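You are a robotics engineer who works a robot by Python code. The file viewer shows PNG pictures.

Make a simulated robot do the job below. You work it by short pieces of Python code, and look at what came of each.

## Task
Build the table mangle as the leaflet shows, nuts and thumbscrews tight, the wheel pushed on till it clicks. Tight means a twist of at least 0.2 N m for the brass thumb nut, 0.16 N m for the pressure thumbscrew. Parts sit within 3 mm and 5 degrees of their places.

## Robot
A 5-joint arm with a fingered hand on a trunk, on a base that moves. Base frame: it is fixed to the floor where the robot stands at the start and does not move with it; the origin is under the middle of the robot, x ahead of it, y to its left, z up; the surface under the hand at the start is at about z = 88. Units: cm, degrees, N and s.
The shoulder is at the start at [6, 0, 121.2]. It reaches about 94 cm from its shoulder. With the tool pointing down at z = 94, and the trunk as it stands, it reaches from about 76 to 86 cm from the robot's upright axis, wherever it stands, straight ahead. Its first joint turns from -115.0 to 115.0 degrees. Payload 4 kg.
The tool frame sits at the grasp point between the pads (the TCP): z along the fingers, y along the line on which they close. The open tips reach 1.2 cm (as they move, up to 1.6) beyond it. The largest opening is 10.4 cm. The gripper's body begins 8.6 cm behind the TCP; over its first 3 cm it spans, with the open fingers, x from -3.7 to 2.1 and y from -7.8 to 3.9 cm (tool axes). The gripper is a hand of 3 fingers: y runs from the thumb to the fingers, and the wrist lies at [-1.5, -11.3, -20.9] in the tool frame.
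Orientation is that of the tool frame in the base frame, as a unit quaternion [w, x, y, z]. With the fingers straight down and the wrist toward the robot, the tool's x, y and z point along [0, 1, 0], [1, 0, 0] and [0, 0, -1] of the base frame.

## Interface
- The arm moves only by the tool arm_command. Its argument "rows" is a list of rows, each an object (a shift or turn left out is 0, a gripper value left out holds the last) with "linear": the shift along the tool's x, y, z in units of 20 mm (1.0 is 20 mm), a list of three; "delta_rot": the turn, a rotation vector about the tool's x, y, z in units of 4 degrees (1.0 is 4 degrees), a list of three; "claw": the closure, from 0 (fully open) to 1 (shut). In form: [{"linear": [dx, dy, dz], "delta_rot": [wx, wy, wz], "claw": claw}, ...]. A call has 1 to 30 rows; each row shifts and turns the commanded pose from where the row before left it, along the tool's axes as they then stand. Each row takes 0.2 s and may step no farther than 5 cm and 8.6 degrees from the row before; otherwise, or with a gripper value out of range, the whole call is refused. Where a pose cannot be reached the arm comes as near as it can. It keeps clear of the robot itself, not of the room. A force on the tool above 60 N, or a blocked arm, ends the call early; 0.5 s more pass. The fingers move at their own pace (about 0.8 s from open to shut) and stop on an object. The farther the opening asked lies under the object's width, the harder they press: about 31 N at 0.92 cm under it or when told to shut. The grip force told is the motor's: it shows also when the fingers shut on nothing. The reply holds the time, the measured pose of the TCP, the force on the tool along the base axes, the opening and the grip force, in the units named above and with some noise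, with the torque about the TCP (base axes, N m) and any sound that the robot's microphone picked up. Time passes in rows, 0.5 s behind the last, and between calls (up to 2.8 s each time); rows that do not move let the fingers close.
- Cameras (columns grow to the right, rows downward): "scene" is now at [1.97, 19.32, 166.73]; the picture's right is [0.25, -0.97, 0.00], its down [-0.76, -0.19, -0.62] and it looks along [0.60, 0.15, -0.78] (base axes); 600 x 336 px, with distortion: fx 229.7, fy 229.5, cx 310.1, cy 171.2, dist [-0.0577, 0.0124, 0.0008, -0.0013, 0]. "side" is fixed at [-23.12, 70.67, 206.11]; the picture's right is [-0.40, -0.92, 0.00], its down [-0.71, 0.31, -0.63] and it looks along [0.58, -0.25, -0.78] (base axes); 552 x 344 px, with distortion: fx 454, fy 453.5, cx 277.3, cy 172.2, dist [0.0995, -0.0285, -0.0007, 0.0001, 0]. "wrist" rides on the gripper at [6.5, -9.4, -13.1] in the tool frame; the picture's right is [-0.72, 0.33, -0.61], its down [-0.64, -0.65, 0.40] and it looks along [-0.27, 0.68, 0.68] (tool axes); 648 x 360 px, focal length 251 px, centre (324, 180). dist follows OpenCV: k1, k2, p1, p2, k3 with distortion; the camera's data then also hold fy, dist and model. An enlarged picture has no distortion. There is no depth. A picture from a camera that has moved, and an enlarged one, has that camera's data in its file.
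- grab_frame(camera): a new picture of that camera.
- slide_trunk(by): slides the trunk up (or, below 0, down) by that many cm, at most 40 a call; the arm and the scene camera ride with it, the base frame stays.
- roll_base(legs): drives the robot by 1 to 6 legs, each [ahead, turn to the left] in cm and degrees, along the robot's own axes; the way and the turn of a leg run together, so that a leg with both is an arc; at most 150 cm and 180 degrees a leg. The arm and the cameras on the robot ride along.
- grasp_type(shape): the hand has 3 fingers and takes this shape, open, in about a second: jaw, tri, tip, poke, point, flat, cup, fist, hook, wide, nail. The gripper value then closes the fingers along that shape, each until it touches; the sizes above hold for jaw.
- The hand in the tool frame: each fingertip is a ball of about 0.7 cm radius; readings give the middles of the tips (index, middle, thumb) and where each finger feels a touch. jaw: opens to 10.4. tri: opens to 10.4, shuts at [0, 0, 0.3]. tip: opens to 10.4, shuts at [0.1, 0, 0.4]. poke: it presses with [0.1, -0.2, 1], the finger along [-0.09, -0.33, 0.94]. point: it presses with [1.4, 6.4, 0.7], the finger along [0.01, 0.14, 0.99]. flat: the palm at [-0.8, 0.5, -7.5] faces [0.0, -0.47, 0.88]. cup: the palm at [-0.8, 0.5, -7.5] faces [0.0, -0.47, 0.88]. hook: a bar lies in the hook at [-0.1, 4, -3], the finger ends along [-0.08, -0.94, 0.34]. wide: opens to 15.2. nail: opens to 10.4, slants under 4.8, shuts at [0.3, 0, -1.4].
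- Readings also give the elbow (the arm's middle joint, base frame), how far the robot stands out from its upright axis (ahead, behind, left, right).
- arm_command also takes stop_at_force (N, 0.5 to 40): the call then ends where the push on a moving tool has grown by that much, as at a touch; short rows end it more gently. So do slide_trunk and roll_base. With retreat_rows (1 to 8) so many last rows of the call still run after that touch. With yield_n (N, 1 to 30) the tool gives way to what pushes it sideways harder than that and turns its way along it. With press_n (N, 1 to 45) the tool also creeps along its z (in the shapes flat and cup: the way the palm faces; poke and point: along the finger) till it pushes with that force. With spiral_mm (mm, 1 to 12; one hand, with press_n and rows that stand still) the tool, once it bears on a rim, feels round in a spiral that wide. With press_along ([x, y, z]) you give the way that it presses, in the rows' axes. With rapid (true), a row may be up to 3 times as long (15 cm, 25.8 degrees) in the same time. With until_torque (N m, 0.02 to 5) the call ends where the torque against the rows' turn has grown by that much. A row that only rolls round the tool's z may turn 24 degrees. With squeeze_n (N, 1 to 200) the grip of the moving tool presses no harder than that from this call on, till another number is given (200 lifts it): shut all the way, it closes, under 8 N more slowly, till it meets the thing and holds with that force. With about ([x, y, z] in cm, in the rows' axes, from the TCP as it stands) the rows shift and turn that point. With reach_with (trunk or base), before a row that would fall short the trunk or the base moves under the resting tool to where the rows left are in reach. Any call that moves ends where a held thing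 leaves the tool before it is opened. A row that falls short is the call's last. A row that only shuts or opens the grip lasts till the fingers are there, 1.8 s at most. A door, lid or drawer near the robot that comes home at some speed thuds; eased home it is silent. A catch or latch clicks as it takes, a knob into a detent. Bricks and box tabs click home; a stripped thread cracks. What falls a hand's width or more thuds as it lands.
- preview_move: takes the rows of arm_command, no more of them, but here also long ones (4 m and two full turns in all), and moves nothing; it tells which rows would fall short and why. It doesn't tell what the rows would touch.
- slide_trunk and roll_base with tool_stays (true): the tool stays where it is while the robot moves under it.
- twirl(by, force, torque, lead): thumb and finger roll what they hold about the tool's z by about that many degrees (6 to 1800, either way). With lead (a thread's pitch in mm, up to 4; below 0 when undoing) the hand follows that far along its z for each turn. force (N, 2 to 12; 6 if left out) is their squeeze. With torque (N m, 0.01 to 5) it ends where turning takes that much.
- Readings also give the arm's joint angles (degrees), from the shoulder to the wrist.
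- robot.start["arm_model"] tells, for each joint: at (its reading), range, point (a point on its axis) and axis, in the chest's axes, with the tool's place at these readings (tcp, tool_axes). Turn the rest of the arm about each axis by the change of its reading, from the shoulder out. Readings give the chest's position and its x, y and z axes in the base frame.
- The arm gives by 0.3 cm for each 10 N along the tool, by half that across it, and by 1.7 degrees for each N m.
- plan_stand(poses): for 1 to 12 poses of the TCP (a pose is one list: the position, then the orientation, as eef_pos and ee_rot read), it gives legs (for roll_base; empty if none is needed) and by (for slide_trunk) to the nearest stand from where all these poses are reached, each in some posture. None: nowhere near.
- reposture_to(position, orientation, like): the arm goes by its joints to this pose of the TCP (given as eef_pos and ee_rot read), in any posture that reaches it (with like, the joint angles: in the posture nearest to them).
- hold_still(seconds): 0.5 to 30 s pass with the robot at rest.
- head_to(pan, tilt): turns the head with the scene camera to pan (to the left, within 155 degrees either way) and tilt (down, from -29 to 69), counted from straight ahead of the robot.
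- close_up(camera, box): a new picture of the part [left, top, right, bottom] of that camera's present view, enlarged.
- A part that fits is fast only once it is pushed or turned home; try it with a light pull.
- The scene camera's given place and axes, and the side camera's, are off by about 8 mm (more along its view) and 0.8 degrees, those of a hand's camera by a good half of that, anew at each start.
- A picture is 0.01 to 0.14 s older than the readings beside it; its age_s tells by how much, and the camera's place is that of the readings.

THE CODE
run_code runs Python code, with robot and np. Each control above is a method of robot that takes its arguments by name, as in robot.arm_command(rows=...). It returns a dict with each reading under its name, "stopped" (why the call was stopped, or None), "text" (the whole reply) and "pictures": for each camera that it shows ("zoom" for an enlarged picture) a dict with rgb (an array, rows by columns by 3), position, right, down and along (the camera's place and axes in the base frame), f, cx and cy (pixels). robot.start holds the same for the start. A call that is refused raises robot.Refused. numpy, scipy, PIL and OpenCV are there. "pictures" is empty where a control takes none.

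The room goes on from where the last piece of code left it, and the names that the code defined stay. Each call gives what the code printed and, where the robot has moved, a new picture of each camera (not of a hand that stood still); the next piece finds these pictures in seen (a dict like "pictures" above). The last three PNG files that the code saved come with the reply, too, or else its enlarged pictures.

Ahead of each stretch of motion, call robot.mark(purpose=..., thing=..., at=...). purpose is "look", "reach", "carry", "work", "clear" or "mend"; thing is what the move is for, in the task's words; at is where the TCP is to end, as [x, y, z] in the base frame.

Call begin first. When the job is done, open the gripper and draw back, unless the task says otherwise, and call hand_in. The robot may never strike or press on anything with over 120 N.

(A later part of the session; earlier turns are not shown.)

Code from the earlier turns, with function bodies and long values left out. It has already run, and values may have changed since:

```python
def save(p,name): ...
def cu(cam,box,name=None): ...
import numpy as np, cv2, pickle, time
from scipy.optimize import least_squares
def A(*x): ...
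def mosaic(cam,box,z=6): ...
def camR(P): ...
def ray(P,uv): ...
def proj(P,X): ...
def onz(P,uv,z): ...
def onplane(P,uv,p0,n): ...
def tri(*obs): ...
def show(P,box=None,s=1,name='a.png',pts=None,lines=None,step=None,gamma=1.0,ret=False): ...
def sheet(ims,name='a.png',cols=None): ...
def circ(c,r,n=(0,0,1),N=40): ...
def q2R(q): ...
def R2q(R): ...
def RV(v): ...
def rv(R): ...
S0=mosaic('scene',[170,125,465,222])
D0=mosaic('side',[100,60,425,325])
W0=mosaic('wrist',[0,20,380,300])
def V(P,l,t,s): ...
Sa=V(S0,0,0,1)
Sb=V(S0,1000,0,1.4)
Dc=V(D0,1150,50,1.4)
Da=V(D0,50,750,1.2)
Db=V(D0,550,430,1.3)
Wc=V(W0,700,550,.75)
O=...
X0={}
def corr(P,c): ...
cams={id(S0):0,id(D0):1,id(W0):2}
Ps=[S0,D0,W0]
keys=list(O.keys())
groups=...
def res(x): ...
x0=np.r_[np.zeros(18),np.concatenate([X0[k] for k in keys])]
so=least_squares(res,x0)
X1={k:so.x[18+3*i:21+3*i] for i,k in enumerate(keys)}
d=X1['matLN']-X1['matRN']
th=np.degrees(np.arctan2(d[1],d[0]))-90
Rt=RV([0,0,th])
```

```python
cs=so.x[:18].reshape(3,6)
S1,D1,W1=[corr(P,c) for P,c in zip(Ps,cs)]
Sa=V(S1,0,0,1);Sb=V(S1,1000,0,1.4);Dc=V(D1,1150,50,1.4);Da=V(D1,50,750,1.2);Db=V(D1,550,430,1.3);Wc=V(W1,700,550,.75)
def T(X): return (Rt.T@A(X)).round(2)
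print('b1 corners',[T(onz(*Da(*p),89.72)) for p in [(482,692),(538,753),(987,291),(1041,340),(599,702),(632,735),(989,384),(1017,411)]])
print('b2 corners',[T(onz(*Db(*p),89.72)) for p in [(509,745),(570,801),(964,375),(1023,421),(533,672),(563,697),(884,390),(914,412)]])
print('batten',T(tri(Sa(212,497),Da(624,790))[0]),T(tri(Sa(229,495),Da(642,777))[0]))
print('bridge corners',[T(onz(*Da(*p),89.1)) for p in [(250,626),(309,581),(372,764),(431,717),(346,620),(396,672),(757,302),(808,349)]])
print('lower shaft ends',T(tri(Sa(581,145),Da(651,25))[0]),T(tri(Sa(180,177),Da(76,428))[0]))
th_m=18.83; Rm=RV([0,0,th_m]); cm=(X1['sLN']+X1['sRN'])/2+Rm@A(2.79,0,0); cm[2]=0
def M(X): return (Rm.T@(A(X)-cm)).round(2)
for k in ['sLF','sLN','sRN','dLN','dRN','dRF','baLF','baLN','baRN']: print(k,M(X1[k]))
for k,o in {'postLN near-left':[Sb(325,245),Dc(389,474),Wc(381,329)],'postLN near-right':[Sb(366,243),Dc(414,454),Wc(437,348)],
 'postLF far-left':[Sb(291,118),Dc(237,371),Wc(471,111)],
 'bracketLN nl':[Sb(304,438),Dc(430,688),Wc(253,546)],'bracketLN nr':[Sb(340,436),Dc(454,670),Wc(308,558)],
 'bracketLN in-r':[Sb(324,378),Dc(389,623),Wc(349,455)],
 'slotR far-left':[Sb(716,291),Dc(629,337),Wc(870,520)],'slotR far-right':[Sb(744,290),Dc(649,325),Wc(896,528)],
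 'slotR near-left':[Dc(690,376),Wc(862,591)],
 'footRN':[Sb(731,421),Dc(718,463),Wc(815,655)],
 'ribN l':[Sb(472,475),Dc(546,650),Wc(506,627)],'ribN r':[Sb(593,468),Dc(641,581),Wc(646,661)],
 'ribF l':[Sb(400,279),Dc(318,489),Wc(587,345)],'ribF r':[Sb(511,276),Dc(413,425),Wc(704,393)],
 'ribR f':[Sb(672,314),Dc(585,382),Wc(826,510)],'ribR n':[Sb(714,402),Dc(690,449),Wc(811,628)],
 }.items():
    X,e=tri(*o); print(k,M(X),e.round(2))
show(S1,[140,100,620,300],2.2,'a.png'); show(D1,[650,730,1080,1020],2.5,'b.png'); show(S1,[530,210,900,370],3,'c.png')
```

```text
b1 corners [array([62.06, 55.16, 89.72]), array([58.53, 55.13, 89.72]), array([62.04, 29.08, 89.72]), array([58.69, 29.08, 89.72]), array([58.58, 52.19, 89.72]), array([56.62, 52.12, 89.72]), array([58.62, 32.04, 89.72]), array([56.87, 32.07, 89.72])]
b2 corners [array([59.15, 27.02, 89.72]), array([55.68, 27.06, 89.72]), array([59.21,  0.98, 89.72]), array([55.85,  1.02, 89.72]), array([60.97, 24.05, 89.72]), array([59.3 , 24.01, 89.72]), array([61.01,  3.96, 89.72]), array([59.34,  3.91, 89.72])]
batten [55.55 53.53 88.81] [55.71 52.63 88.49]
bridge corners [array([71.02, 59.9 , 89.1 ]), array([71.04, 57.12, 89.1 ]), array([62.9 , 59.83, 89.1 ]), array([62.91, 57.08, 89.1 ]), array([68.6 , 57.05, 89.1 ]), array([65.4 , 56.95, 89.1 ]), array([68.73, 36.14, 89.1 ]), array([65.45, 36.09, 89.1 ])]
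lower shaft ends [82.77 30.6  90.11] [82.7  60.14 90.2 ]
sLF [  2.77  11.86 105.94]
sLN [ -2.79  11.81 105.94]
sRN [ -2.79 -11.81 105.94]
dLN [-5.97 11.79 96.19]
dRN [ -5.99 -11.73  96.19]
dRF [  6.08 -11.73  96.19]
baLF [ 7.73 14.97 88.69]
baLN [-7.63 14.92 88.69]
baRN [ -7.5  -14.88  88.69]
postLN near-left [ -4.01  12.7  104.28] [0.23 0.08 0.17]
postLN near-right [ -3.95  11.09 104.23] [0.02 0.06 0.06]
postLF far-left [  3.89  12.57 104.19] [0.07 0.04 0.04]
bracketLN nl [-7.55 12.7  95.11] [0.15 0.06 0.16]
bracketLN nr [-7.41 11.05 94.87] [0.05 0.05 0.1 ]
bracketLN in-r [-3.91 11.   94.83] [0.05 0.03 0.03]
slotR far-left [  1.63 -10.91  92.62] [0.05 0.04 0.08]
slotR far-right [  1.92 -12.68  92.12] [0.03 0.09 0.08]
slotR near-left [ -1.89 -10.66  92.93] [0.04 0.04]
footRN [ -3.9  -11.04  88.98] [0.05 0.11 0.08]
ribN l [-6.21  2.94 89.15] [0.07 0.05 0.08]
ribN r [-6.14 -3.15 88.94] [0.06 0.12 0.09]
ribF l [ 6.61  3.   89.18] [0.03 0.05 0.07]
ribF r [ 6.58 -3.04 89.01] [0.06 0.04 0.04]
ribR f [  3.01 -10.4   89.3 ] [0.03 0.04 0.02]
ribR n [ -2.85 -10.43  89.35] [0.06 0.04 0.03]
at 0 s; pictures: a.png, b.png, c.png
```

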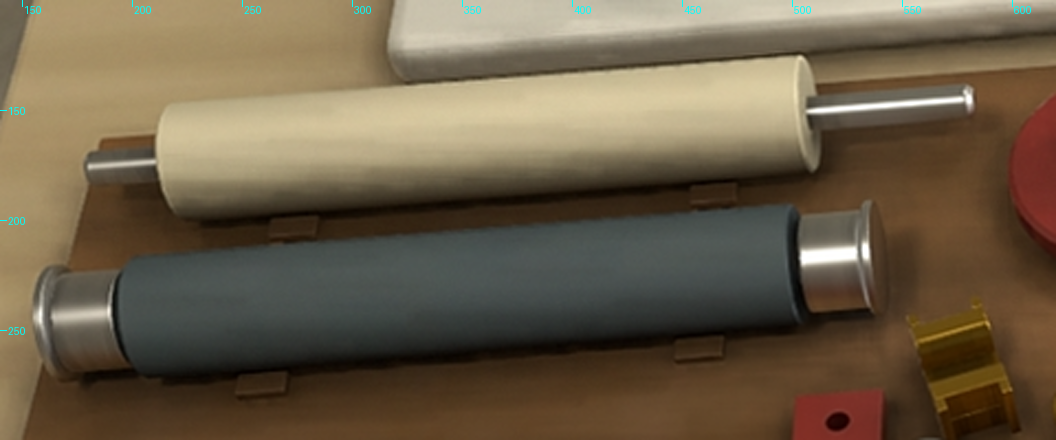

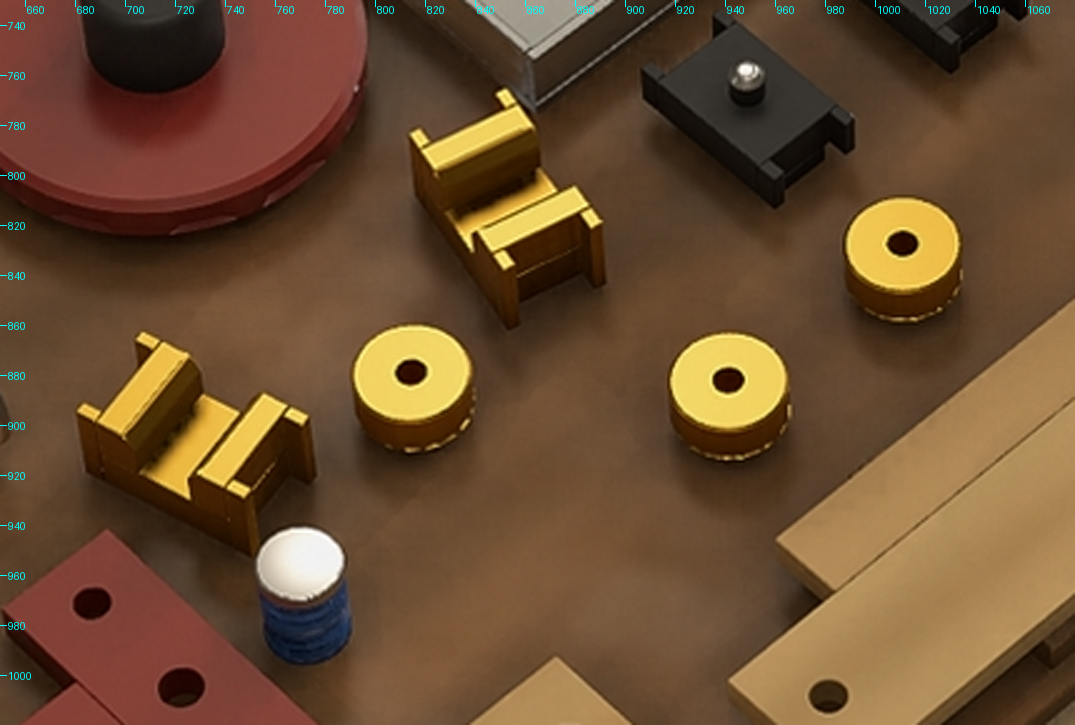

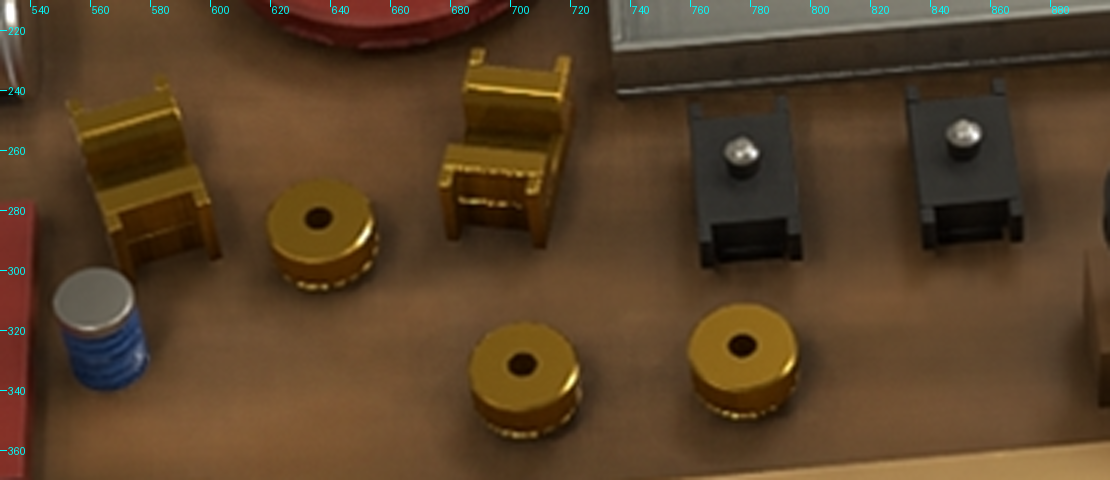

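```python
Sf=mosaic('scene',[0,0,600,336],z=2); Df=mosaic('side',[0,0,552,344],z=2); Wf=mosaic('wrist',[0,0,648,360],z=2)
Sf=corr(Sf,cs[0]);Df=corr(Df,cs[1]);Wf=corr(Wf,cs[2])
def TW(u,v,z): return Rt@A(u,v,z)
L=[[TW(u,v,0) for v in np.linspace(-160,160,50)] for u in (-17,16,49)]+[[TW(u,v,0) for u in np.linspace(-17,110,10)] for v in (-150,-100,-50,0,50,100,150)]
show(Sf,None,0.9,'a.png',lines=L); show(Df,None,1,'b.png',lines=L); show(Wf,None,0.9,'c.png')
```

```text
at 0 s; pictures: a.png, b.png, c.png
```

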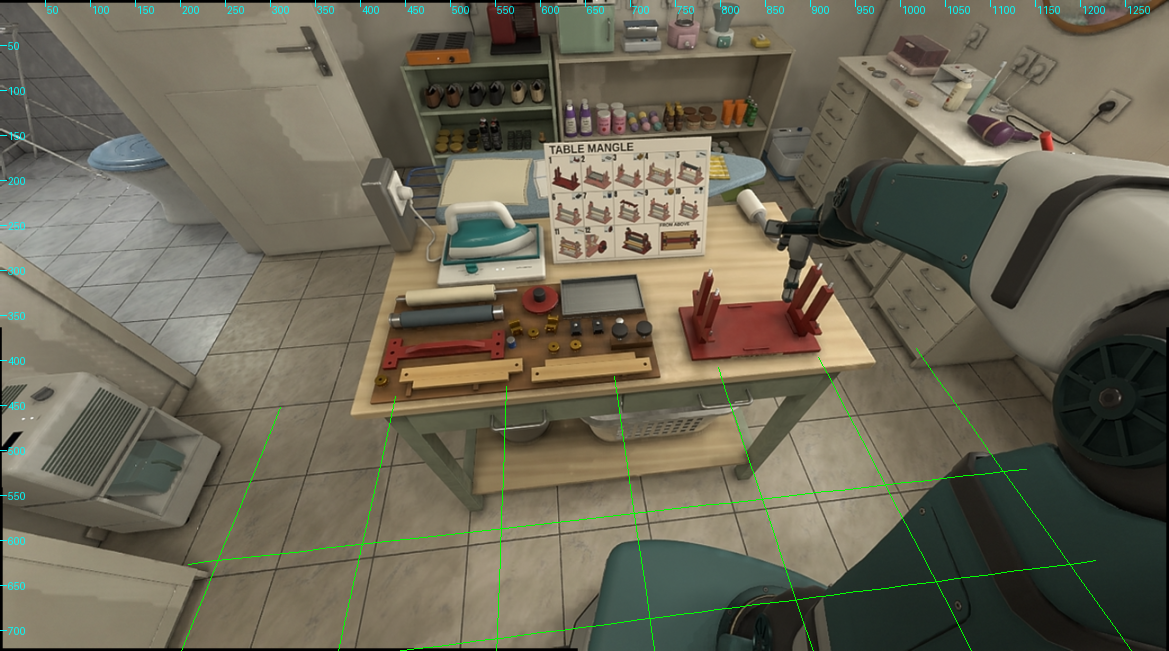

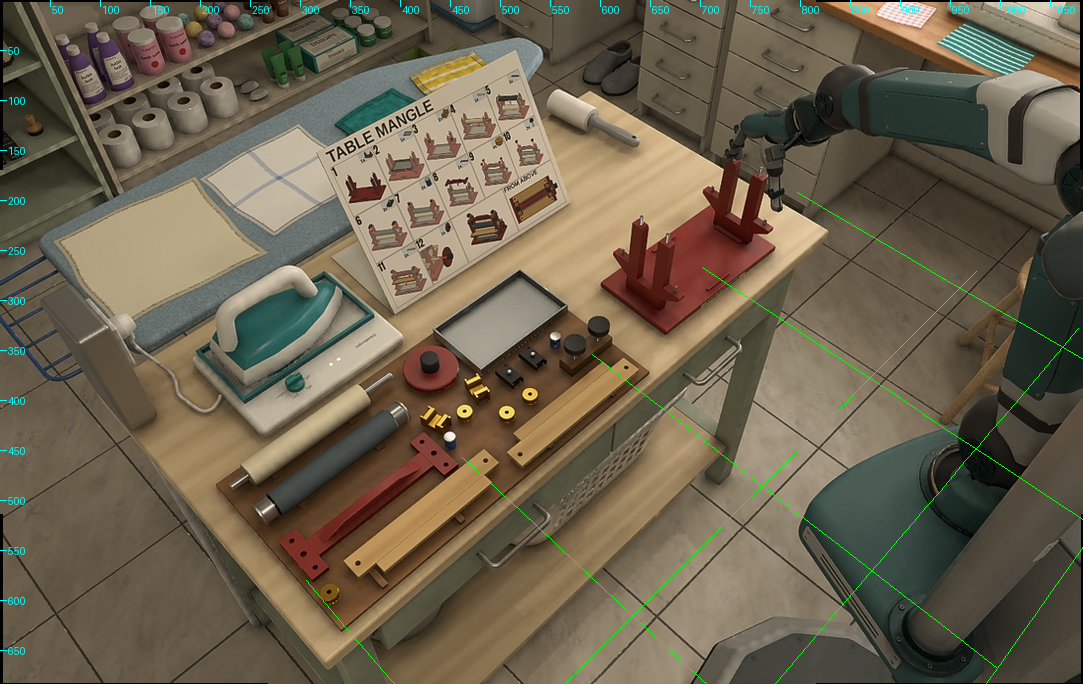

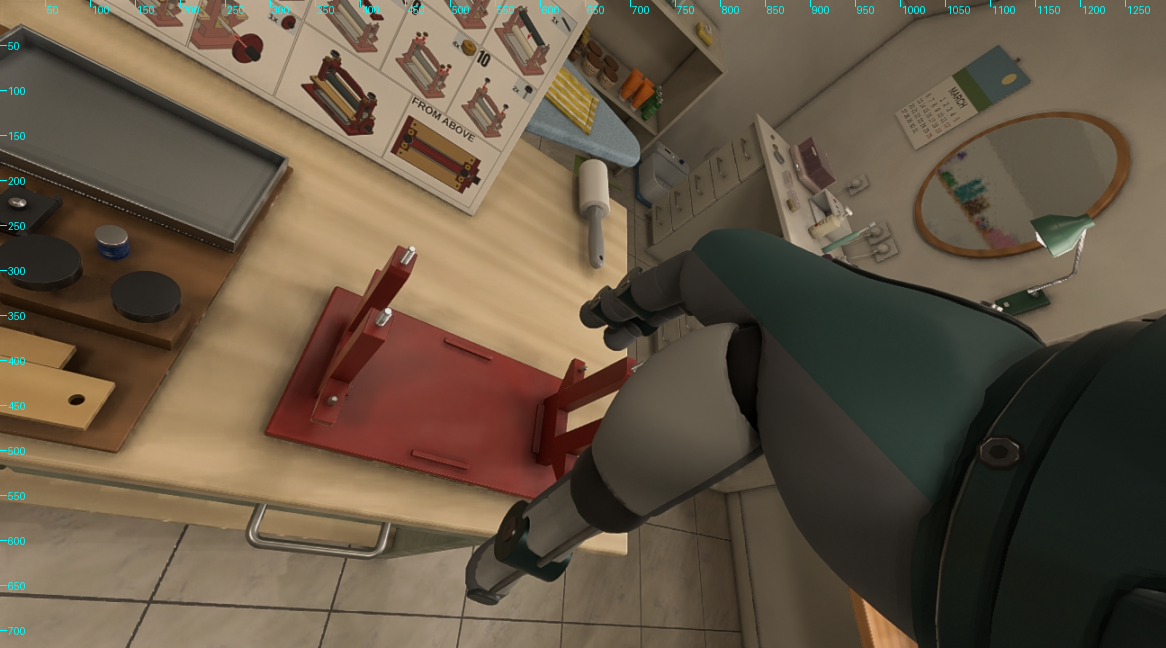

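```python
print('stool foot',T(onz(Df,(945,420),0)),T(onz(Df,(962,345),0)),'table legs',T(onz(Df,(718,482),0)),T(onz(Sf,(748/.9,478/.9),0)),T(onz(Sf,(478/.9,510/.9),0)))
print('dehum',T(onz(Sf,(220/.9,447/.9),0)),T(onz(Sf,(185/.9,527/.9),0)),T(onz(Sf,(208/.9,573/.9),0)))
lib2=r'''
AM=robot.start['arm_model']; JI=[0,1,3,5,6]
JAT=A(AM['at'])[JI]; JP=A(AM['point'])[JI]; JA=A(AM['axis'])[JI]; JA=JA/np.linalg.norm(JA,axis=1)[:,None]; JR=A(AM['range'])[JI]
_u,_s,_vt=np.linalg.svd(A(AM['tool_axes']).T); R_T0=_u@_vt; P_T0=A(AM['tcp'])
def fk(q,pts=False):
    R=np.eye(3); t=np.zeros(3); P=[]
    for i in range(5):
        P.append(R@JP[i]+t)
        Ri=RV(JA[i]*(q[i]-JAT[i])); t=t+R@(JP[i]-Ri@JP[i]); R=R@Ri
    if pts: return P
    return R@P_T0+t,R@R_T0
def chest(r): 
    u,s,vt=np.linalg.svd(A(r['chest axes']).T); return A(r['chest position']),u@vt
def fkw(q,ch):
    p,R=fk(q); return ch[0]+ch[1]@p,ch[1]@R
def J5(r): return A(r['joint angles'])[JI]
def pose(r): return A(r['eef_pos']),q2R(r['ee_rot'])
def ikg(p,g,ch,q0=None):
    """TCP at p, world 'down' seen in the tool frame = g; yaw follows."""
    g=A(g)/np.linalg.norm(g)
    if q0 is None:
        d=ch[1].T@(A(p)-ch[0])-JP[1]; q0=A(-np.degrees(np.arctan2(d[1],d[0])),35,90,20,0)
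    def f(q):
        P,R=fkw(q,ch); return np.r_[P-p,30*(R.T@A(0,0,-1)-g)]
    s=least_squares(f,q0,xtol=1e-10,ftol=1e-12); return s.x,np.linalg.norm(s.fun)
def inr(q): return bool(np.all(q>=JR[:,0]) and np.all(q<=JR[:,1]))
def rows_from(p0,R0,poses,claws=None):
    rows=[]
    for i,(p,R) in enumerate(poses):
        r={'linear':[float(x) for x in R0.T@(p-p0)/2],'delta_rot':[float(x) for x in rv(R0.T@R)/4]}
        if claws is not None and claws[i] is not None: r['claw']=float(claws[i])
        rows.append(r); p0,R0=p,R
    return rows
'''
open('/workdir/lib2.py','w').write(lib2); exec(lib2)
r=robot.start; ch=chest(r); print(fkw(J5(r),ch),pose(r))
for az in (60,75,90,105,-90,-110):
  for rad,z in ((45,95),(65,95)):
    p=A(6+rad*np.cos(np.radians(az)),rad*np.sin(np.radians(az)),z+20)
    q,e=ikg(p,[0,0,1],ch)
    qs=[J5(r)+(q-J5(r))*t for t in np.linspace(0,1,8)[1:]]
    pr=robot.preview_move(rows=rows_from(*pose(r),[fkw(x,ch) for x in qs]))
    print(az,rad,q.round(1),round(e,3),pr['text'][:300])
```

```text
stool foot [  26.85 -102.48   -0.  ] [  37.18 -129.82    0.  ] table legs [ 57.98 -42.7    0.  ] [ 57.65 -46.95   0.  ] [56.76 59.29  0.  ]
dehum [ 93.7  168.88   0.  ] [ 62.24 167.62   0.  ] [ 45.51 151.94   0.  ]
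(array([ 56.26 ,   1.858, 120.23 ]), array([[-0.003,  1.   , -0.   ],
       [ 1.   ,  0.003,  0.003],
       [ 0.003,  0.   , -1.   ]])) (array([ 56.43,   1.91, 120.23]), array([[ 0.   ,  1.   , -0.003],
       [ 1.   ,  0.   ,  0.003],
       [ 0.003, -0.003, -1.   ]]))
60 45 [-57.9  -0.2 128.7  14.5  -0. ] 0.0 every row is in reach
fingertips at the last pose, as now bent (base frame): [[31.0, 44.1, 114.7], [32.5, 43.3, 114.6], [25.3, 33.9, 114.8]]
60 65 [-58.6  30.4  86.4  26.3  -0. ] 0.0 every row is in reach
fingertips at the last pose, as now bent (base frame): [[40.9, 61.5, 114.7], [42.4, 60.7, 114.6], [35.3, 51.2, 114.8]]
75 45 [-72.9  -0.2 128.7  14.5  -0. ] 0.0 every row is in reach
fingertips at the last pose, as now bent (base frame): [[18.7, 49.1, 114.7], [20.3, 48.7, 114.6], [15.8, 37.7, 114.8]]
75 65 [-73.5  30.3  86.5  26.2  -0. ] 0.0 every row is in reach
fingertips at the last pose, as now bent (base frame): [[23.7, 68.4, 114.7], [25.4, 68.0, 114.6], [21.0, 57.0, 114.8]]
90 45 [-87.9  -0.3 128.8  14.5  -0. ] 0.0 every row is in reach
fingertips at the last pose, as now bent (base frame): [[5.5, 50.7, 114.6], [7.2, 50.7, 114.5], [5.7, 39.0, 114.7]]
90 65 [-88.5  30.2  86.6  26.2  -0. ] 0.0 every row is in reach
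fingertips at the last pose, as now bent (base frame): [[5.4, 70.7, 114.6], [7.1, 70.7, 114.5], [5.7, 58.9, 114.7]]
105 45 [-102.9   -0.3  128.9   14.5   -0. ] 0.0 every row is in reach
fingertips at the last pose, as now bent (base frame): [[-7.7, 48.8, 114.6], [-6.0, 49.3, 114.5], [-4.4, 37.5, 114.7]]
105 65 [-103.5   30.2   86.7   26.2   -0. ] 0.0 would fall short: row 7 (row 7: the arm would meet the robot's body; short by 0.7 cm and 0.0 degrees; the last pose is in reach with the trunk moved by 15.0 cm; with reach_with the robot looks for a place from which the rows are in reach)
fingertips at the last pose, as now bent (base frame): [[-12.
-90 45 [ 91.7  -0.3 128.9  14.5  -0. ] 0.0 every row is in reach
fingertips at the last pose, as now bent (base frame): [[6.5, -51.0, 114.6], [4.8, -51.0, 114.5], [6.2, -39.2, 114.7]]
-90 65 [91.2 30.2 86.7 26.2 -0. ] 0.0 every row is in reach
fingertips at the last pose, as now bent (base frame): [[6.6, -71.0, 114.6], [4.9, -71.0, 114.5], [6.3, -59.3, 114.7]]
-110 45 [111.8  -0.4 129.   14.5  -0. ] 0.0 every row is in reach
fingertips at the last pose, as now bent (base frame): [[-10.9, -48.1, 114.6], [-12.5, -47.5, 114.5], [-7.1, -37.0, 114.7]]
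-110 65 [111.2  30.1  86.8  26.1  -0. ] 0.0 every row is in reach
fingertips at the last pose, as now bent (base frame): [[-17.6, -66.9, 114.5], [-19.2, -66.4, 114.4], [-14.0, -55.8, 114.6]]
at 0 s; pictures: scene, wrist, side
```

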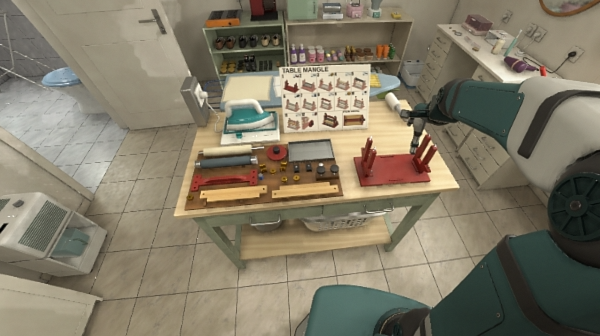

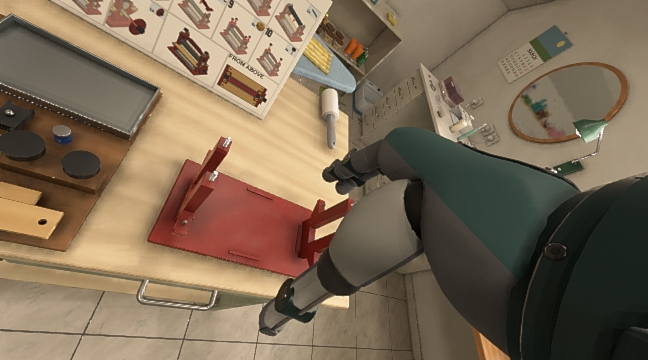

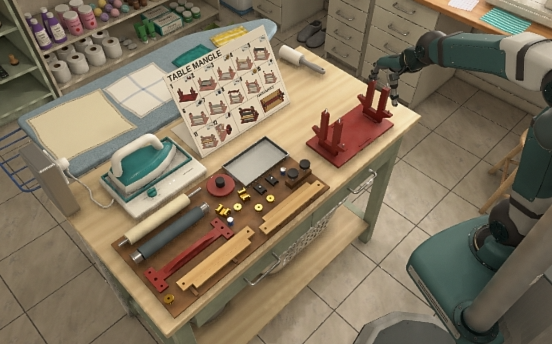

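```python
r=robot.grab_frame(camera='wrist'); print(r.keys()); print(r['text'])
for i in range(2):
    r=robot.hold_still(seconds=0.5); print(r['text'])
r=robot.grab_frame(camera='wrist'); print({k:v for k,v in r['pictures']['wrist'].items() if k!='rgb'})
r=robot.grab_frame(camera='scene'); print({k:v for k,v in r['pictures']['scene'].items() if k!='rgb'})
pr=robot.preview_move(rows=[{'linear':[0,0,0]}]); print(pr)
```

```text
dict_keys(['stopped', 'text', 'taken', 'pictures'])
taken
t: 0.5
eef_pos: [56.43, 1.91, 120.23]
ee_rot: [-0.002, 0.707, 0.707, 0.0]
wrist_force: [0.4, -0.2, -0.1]
mean force: [-0.28, 0.02, -0.14]
ft_torque: [-0.02, 0.01, 0.03]
gripper_width: 10.37
grasp_force: 0.0
shape: jaw
fingertips: [[0.55, 5.72, 0.3], [-1.14, 5.8, 0.4], [-0.04, -5.89, 0.16]]
joint angles: [-0.4, 4.0, 0.0, 114.4, 0.0, 24.6, 0.3]
elbow: [12.1, 0.04, 154.78]
trunk travel left (down, up): [-72.5, 26.5]
robot x, y, heading: [0.16, 0.05, -0.1]
stands out: [64.0, 28.6, 32.6, 32.6]
chest position: [-0.15, -0.01, 121.13]
chest axes: [[1.0, 0.0, 0.0], [0.0, 1.0, -0.0001], [0.0, 0.0001, 1.0]]
head pan, tilt: [14.3, 51.4]
t: 1.0
eef_pos: [56.43, 1.91, 120.23]
ee_rot: [-0.002, 0.707, 0.707, 0.0]
wrist_force: [0.3, -0.9, 0.8]
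mean force: [-0.05, -0.39, 0.11]
ft_torque: [-0.01, -0.01, -0.03]
gripper_width: 10.37
grasp_force: 0.0
shape: jaw
fingertips: [[0.55, 5.72, 0.3], [-1.14, 5.8, 0.4], [-0.04, -5.89, 0.16]]
joint angles: [-0.4, 4.0, 0.0, 114.4, 0.0, 24.6, 0.3]
elbow: [12.1, 0.04, 154.78]
trunk travel left (down, up): [-72.5, 26.5]
robot x, y, heading: [0.16, 0.05, -0.1]
stands out: [64.0, 28.6, 32.6, 32.6]
chest position: [-0.15, -0.01, 121.13]
chest axes: [[1.0, 0.0, 0.0], [0.0, 1.0, -0.0001], [0.0, 0.0001, 1.0]]
head pan, tilt: [14.3, 51.4]
{'position': array([ 46.88,   8.27, 133.38]), 'right': array([ 0.329, -0.72 ,  0.611]), 'down': array([-0.651, -0.641, -0.406]), 'along': array([ 0.684, -0.264, -0.68 ]), 'f': 250.6, 'cx': 324.0, 'cy': 180.0, 'age_s': 0.022}
{'position': array([  1.97,  19.32, 166.73]), 'right': array([ 0.246, -0.969,  0.   ]), 'down': array([-0.758, -0.193, -0.623]), 'along': array([ 0.604,  0.153, -0.782]), 'f': 229.7, 'cx': 310.1, 'cy': 171.2, 'fy': 229.5, 'dist': array([-0.058,  0.012,  0.001, -0.001,  0.   ]), 'model': 'radial', 'age_s': 0.047}
{'stopped': None, 'text': 'every row is in reach\nfingertips at the last pose, as now bent (base frame): [[62.2, 2.5, 120.0], [62.3, 0.8, 119.9], [50.5, 1.9, 120.1]]', 'every row is in reach': '', 'fingertips at the last pose, as now bent (base frame)': [[62.2, 2.5, 120.0], [62.3, 0.8, 119.9], [50.5, 1.9, 120.1]], 'pictures': {}}
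at 1 s; pictures: scene, wrist, side
```

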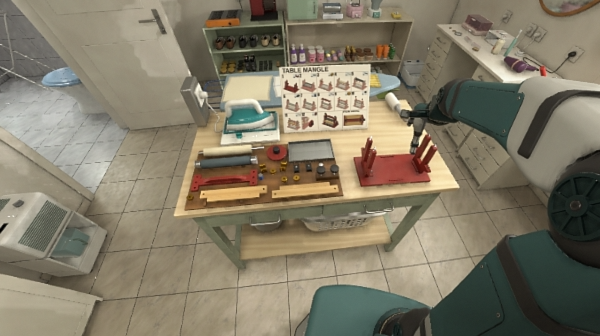

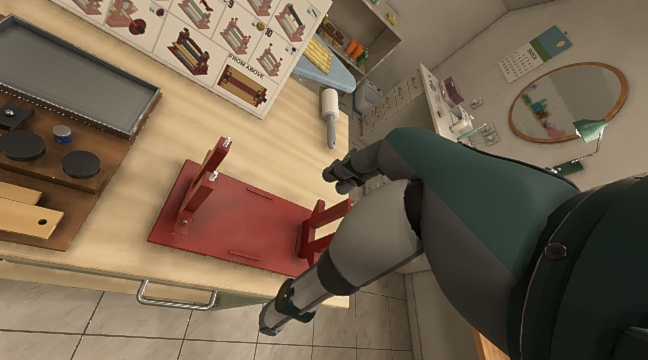

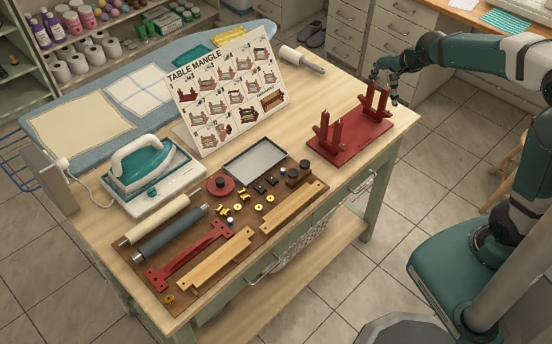

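```python
LOG=[]
def rep(r,full=False):
    global LAST
    LAST=r; LOG.append({k:v for k,v in r.items() if k!='pictures'})
    p,R=pose(r)
    s=f"t={r['t']} tcp={T(p)} F={r['wrist_force']} mF={r.get('mean force')} T={r['ft_torque']} w={r['gripper_width']} g={r['grasp_force']} q={J5(r)} stop={r['stopped']}"
    print(s)
    known=('t:','eef_pos','ee_rot','wrist_force','mean force','ft_torque','gripper_width','grasp_force','shape','fingertips','joint angles','elbow','trunk travel','robot x','stands out','chest','head pan')
    for l in r['text'].split('\n'):
        if full or not l.startswith(known): print('   |',l)
    return r
def base_uv(r=None):
    r=r or LAST; x,y,h=r['robot x, y, heading']; u=Rt.T@A(x,y,0); return A(u[0],u[1],h-th)
robot.mark(purpose='reach',thing='drip tray',at=[float(x) for x in TW(79.4,9,100)])
r=rep(robot.roll_base(legs=[[35.0,-69.8]]),True); print(base_uv())
r=rep(robot.head_to(pan=105,tilt=66))
```

```text
t=4.7 tcp=[ 21.08 -83.   120.33] F=[0.1, -0.3, 0.4] mF=None T=[0.02, 0.02, -0.01] w=10.37 g=0.1 q=[ -0.4   4.  114.5  24.6   0.3] stop=None
   | t: 4.7
   | eef_pos: [48.34, -70.69, 120.33]
   | ee_rot: [0.0, 0.984, 0.179, 0.002]
   | wrist_force: [0.1, -0.3, 0.4]
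   | ft_torque: [0.02, 0.02, -0.01]
   | gripper_width: 10.37
   | grasp_force: 0.1
   | shape: jaw
   | fingertips: [[0.55, 5.72, 0.3], [-1.14, 5.8, 0.4], [-0.04, -5.89, 0.16]]
   | joint angles: [-0.4, 4.0, 0.0, 114.5, 0.0, 24.6, 0.3]
   | elbow: [31.24, -29.89, 154.81]
   | trunk travel left (down, up): [-72.5, 26.5]
   | robot x, y, heading: [26.9, -19.01, -69.4]
   | stands out: [64.0, 28.6, 32.6, 32.6]
   | chest position: [26.88, -18.58, 121.19]
   | chest axes: [[0.35, -0.9368, -0.0002], [0.9368, 0.35, 0.0], [0.0, -0.0002, 1.0]]
   | head pan, tilt: [14.3, 51.4]
   | cut short: leg 1
[ 18.722 -27.101 -89.514]
t=6.8 tcp=[ 21.1  -82.99 120.35] F=[0.4, 0.2, 0.0] mF=None T=[-0.02, -0.05, 0.0] w=10.37 g=0.1 q=[ -0.4   4.  114.5  24.6   0.3] stop=None
at 7 s; pictures: scene, wrist, side
```

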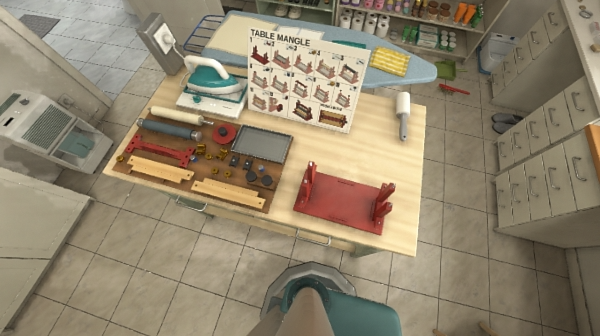

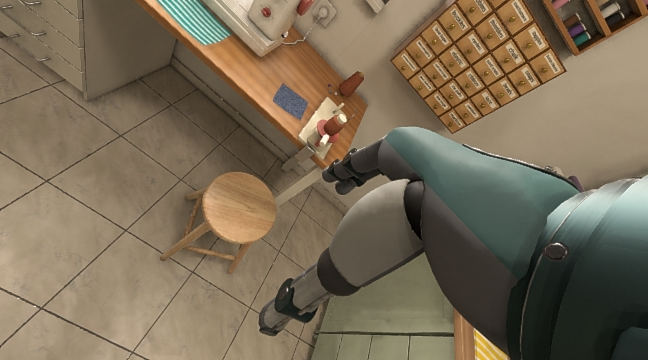

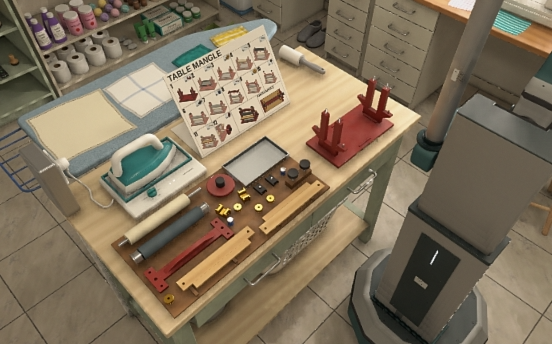

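```python
Wst=seen['wrist']
print('stool feet',[T(onz(Wst,p,0)) for p in [(162,259),(231,271),(188,197)]])
S2=mosaic('scene',[100,95,425,250]); D2=mosaic('side',[295,65,420,175])
print(S2['rgb'].shape,D2['rgb'].shape,S2['position'],S2['along'])
show(S2,[1150,350,1950,900],1.5,'a.png'); show(S2,[50,50,1250,780],1,'b.png'); show(D2,None,1.4,'c.png')
```

```text
stool feet [array([  27.43, -103.56,    0.  ]), array([  -1.51, -115.43,    0.  ]), array([  38.38, -133.23,    0.  ])]
(977, 2029, 3) (659, 745, 3) [ 46.14  -3.21 164.87] [ 0.331  0.236 -0.914]
at 7 s; pictures: a.png, b.png, c.png
```

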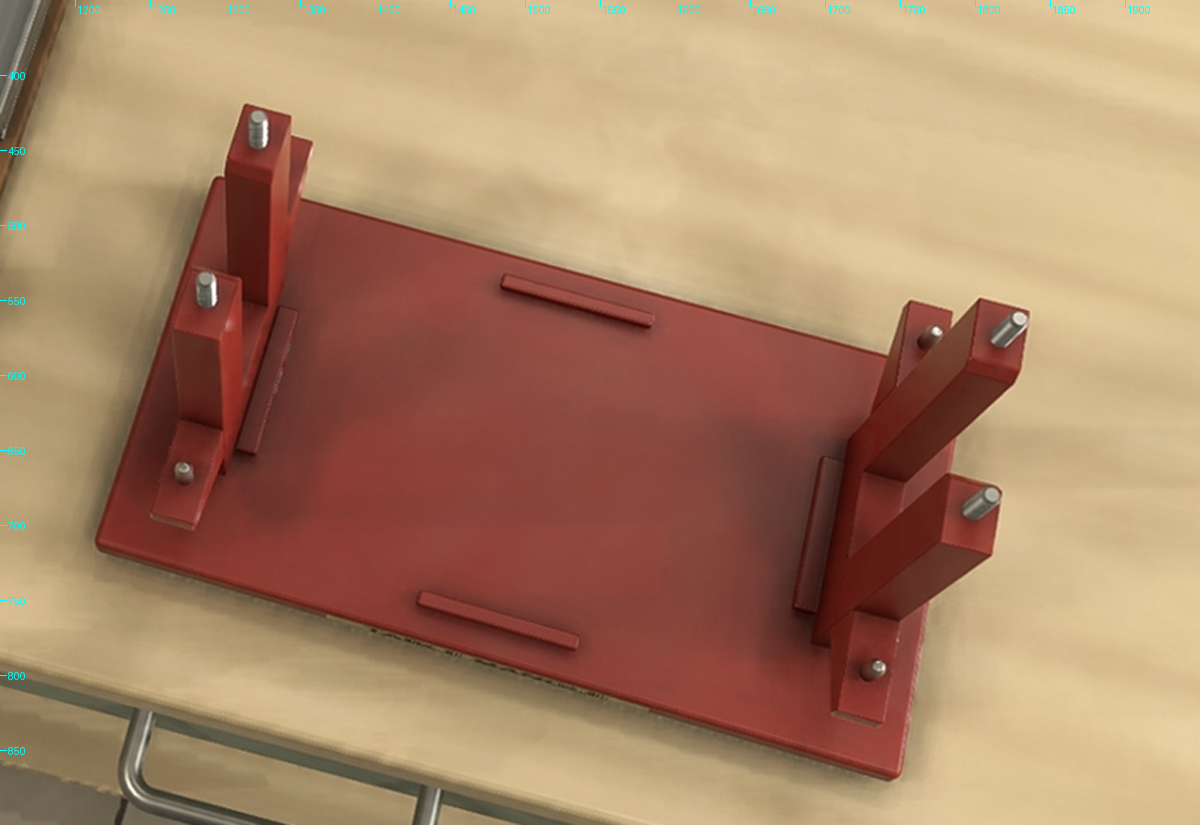

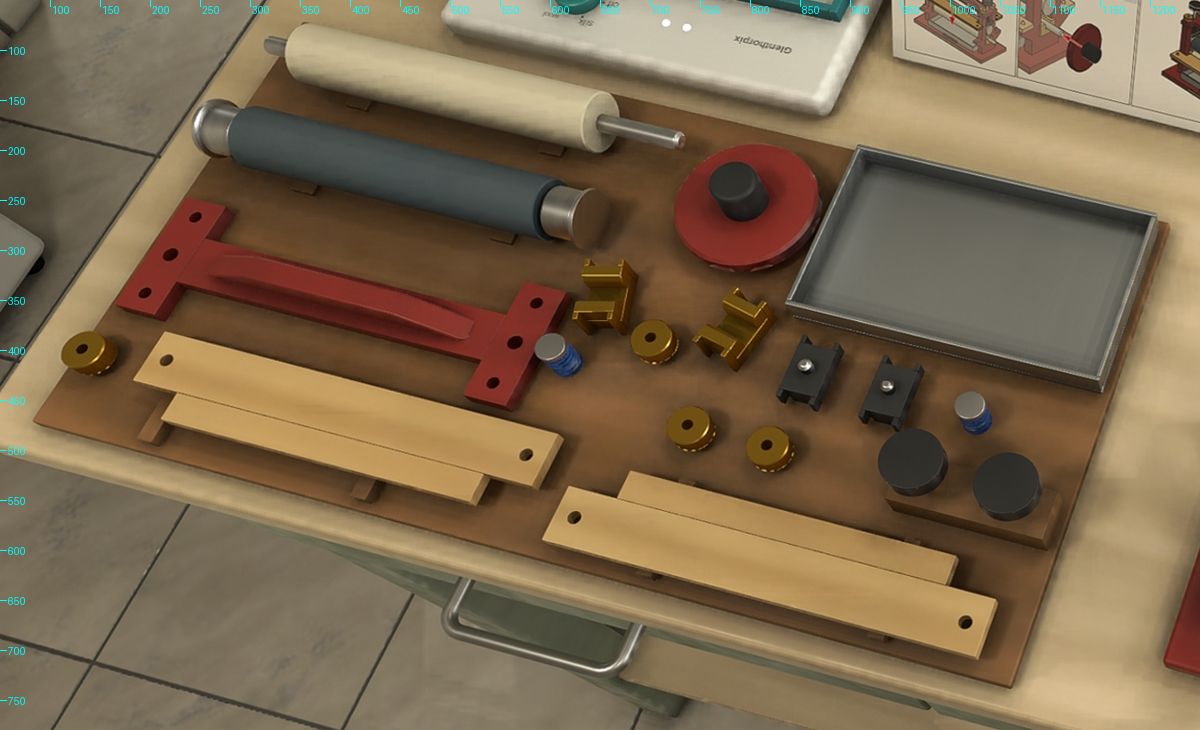

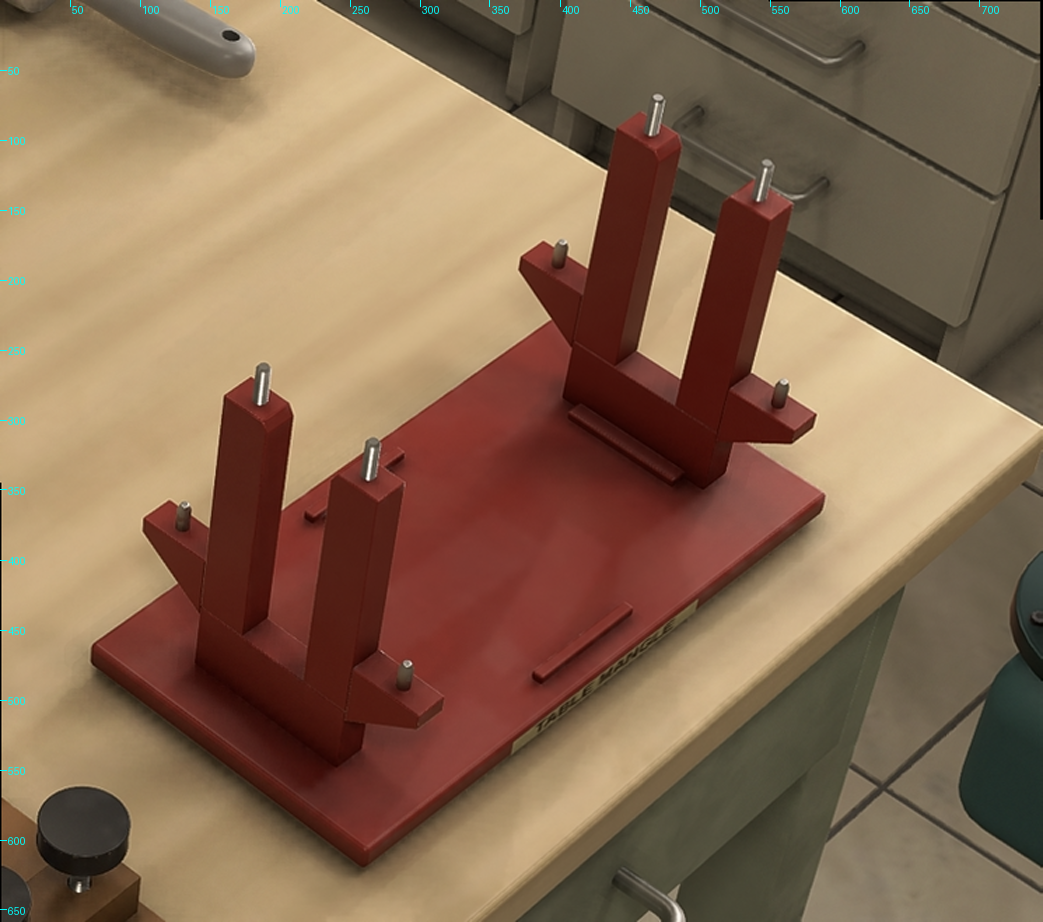

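```python
lib3=r'''
VIEWS={}; OBS={}; GROUPS=[]; WT={}
CAL={'scene':np.zeros(6),'side':np.zeros(6),'wrist':np.zeros(6)}; VC={}; PT={}
def addview(name,P): VIEWS[name]=P; P['name']=name; VC[name]=np.zeros(6); return P
def cview(P):
    if isinstance(P,str): P=VIEWS[P]
    return corr(P,CAL[P['cam']]+VC.get(P.get('name'),np.zeros(6)))
def obs(view,l,t,s,d):
    for k,(u,v) in d.items(): OBS.setdefault(k,{})[view]=(l+(u+0.5)/s,t+(v+0.5)/s)
EXTRA=[]
def ba(verbose=True):
    ks=[k for k in OBS if len(OBS[k])>=2]; vs=list(VIEWS); cn=list(CAL)
    for k in ks:
        if k not in PT: PT[k]=tri(*[(cview(v),uv) for v,uv in OBS[k].items()])[0]
    idx={v:[i for i,k in enumerate(ks) if v in OBS[k]] for v in vs}
    uvs={v:A([OBS[ks[i]][v] for i in idx[v]]) for v in vs}
    ws={v:A([WT.get(ks[i],1.) for i in idx[v]]) for v in vs}
    def un(x): return {c:x[6*i:6*i+6] for i,c in enumerate(cn)},{v:x[18+6*i:24+6*i] for i,v in enumerate(vs)},x[18+6*len(vs):].reshape(-1,3)
    def f(x):
        C,Vc,X=un(x); r=[]
        for v in vs:
            P=VIEWS[v]
            if idx[v]:
                Q=corr(P,C[P['cam']]+Vc[v]); r.append(((proj(Q,X[idx[v]])-uvs[v])*ws[v][:,None]/(2.5 if P['cam']=='wrist' else 1.0)).ravel())
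            sg=P.get('sig',{'side':(0.003,0.003),'scene':(0.08,0.08),'wrist':(0.05,0.12)}[P['cam']])
            r.append(np.r_[Vc[v][:3]/sg[0],Vc[v][3:]/sg[1]])
        for c in cn:
            s=0.55 if c=='wrist' else 1; r.append(np.r_[C[c][:3]/A(.5,.5,.9)/s,C[c][3:]/(.5*s)])
        D=dict(zip(ks,X))
        for g in GROUPS:
            z=A([D[k][2] for k in g if k in D])
            if len(z)>1: r.append((z-z.mean())/0.02)
        for e in EXTRA: r.append(np.atleast_1d(e(D,C)))
        return np.concatenate(r)
    x0=np.concatenate([CAL[c] for c in cn]+[VC[v] for v in vs]+[PT[k] for k in ks])
    s=least_squares(f,x0,loss='soft_l1',f_scale=2.0,max_nfev=30)
    C,Vc,X=un(s.x); CAL.update(C); VC.update(Vc); PT.update(dict(zip(ks,X)))
    if verbose:
        print('cost',round(s.cost,1),'n',len(s.fun))
        for c in cn: print(c,CAL[c])
        for v in vs:
            if idx[v]:
                e=np.linalg.norm(proj(cview(v),X[idx[v]])-uvs[v],axis=1); j=int(np.argmax(e))
                print(' ',v,VC[v],'rms',e.mean().round(2),'max',ks[idx[v][j]],e[j].round(1))
'''
open('/workdir/lib3.py','w').write(lib3); exec(lib3)
for n,P in dict(S0=S0,D0=D0,W0=W0,S2=S2,D2=D2).items(): addview(n,P)
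for k,o in O.items():
    for P,uv in o: OBS.setdefault(k,{})[P['name']]=uv
    if k.startswith(('ba','tab','mat')): WT[k]=0.3
OBS['sRF']={'S0':(1000+833.5/1.4,77.5/1.4)}
obs('S2',1150,350,1.5,{'sLF':(259,116),'sLN':(205,277),'sRF':(1019,317),'sRN':(992,494),'dLN':(183,465),'dRN':(879,665),'dRF':(936,330),'baLN':(96,541),'baRN':(901,772),'baLF':(216,178)})
obs('S2',50,50,1,{'brLF':(195,217),'brLM':(170.5,254),'brLN':(145,292.5),'brRF':(536,302.5),'brRM':(514.5,342),'brRN':(492.5,382.5),'b1L':(166.5,360),'b1R':(526,454.5),'b2L':(574,517.5),'b2R':(965,622),
 'n1':(85,349.5),'n2':(650,337.5),'n3':(687,424.5),'n4':(766.5,445),'p1':(804.5,364.5),'p2':(886.5,384.5),'trLF':(858,145),'trRF':(1157,214),'trRN':(1102,382),'trLN':(786,302),
 'sp1':(551,348),'sp2':(969.5,406),'ts1':(911,459),'ts2':(1006.5,483),'hub':(733,183),'matLN':(33,420),'matRN':(1011,685)})
obs('D2',0,0,1.4,{'sLF':(264,367),'sLN':(373,442),'sRF':(658,98),'sRN':(768,163),'dLF':(185,505),'dLN':(407.5,663),'dRF':(563,242),'dRN':(783,382)})
OBS['dLF']['D0']=(1150+197.5/1.4,50+479.5/1.4); del OBS['dLF']
GROUPS[:]=groups; GROUPS[0]=['sLF','sLN','sRN','sRF']
ba()
for k in PT: print(k,T(PT[k]),end='; ')
```

```text
cost 31.0 n 334
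scene [ 0.428  0.629  0.671 -0.606  0.024  0.049]
side [0.075 0.407 0.084 0.289 0.288 0.17 ]
wrist [ 0.069 -0.368 -0.214 -0.144  0.206 -0.158]
  S0 [ 0.006 -0.002 -0.012 -0.026 -0.01   0.001] rms 0.6 max baLN 2.7
  D0 [ 0.    -0.    -0.     0.001  0.    -0.   ] rms 0.48 max matRN 1.8
  W0 [ 0.002 -0.01  -0.002 -0.027  0.037 -0.029] rms 2.59 max trRN 5.1
  S2 [0.004 0.016 0.017 0.012 0.011 0.   ] rms 0.71 max trRN 4.1
  D2 [-0.     0.     0.    -0.001 -0.     0.   ] rms 0.4 max sRN 0.6
sLF [ 68.88 -12.33 106.05]; sLN [ 63.3  -12.22 106.05]; sRN [ 62.84 -35.85 106.05]; dLN [ 60.11 -12.17  96.36]; dRN [ 59.64 -35.74  96.35]; dRF [ 71.65 -35.97  96.36]; brLF [69.54 58.29 89.37]; brLM [66.75 58.25 89.37]; brLN [63.94 58.23 89.37]; brRF [69.65 34.65 89.37]; brRM [66.84 34.63 89.37]; brRN [64.02 34.62 89.37]; b1L [60.08 53.75 89.93]; b1R [60.17 30.14 89.93]; b2L [57.36 25.68 89.93]; b2R [57.45  2.07 89.93]; n1 [59.43 59.02 89.9 ]; n2 [69.11 26.51 89.91]; n3 [64.4  21.92 89.91]; n4 [64.44 16.91 89.91]; p1 [69.62 16.53 90.55]; p2 [69.66 11.32 90.55]; trLF [85.19 19.47 90.19]; trRF [85.23 -0.5  90.19]; trRN [73.41 -0.53 90.19]; trLN [73.37 19.35 90.2 ]; sp1 [66.68 31.46 90.68]; sp2 [69.67  6.11 90.68]; ts1 [64.48  6.89 94.16]; ts2 [64.51  1.37 94.16]; hub [79.37 24.72 92.34]; matLN [54.79 60.84 88.13]; matRN [55.06 -1.06 88.12]; baLF [73.81 -9.33 88.86]; baLN [58.51 -9.04 88.86]; baRN [ 58.05 -38.86  88.86]; tabRN [ 54.92 -51.6   86.45]; sRF [ 68.45 -35.93 106.05];
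at 7 s; pictures: none, as the robot has not moved
```

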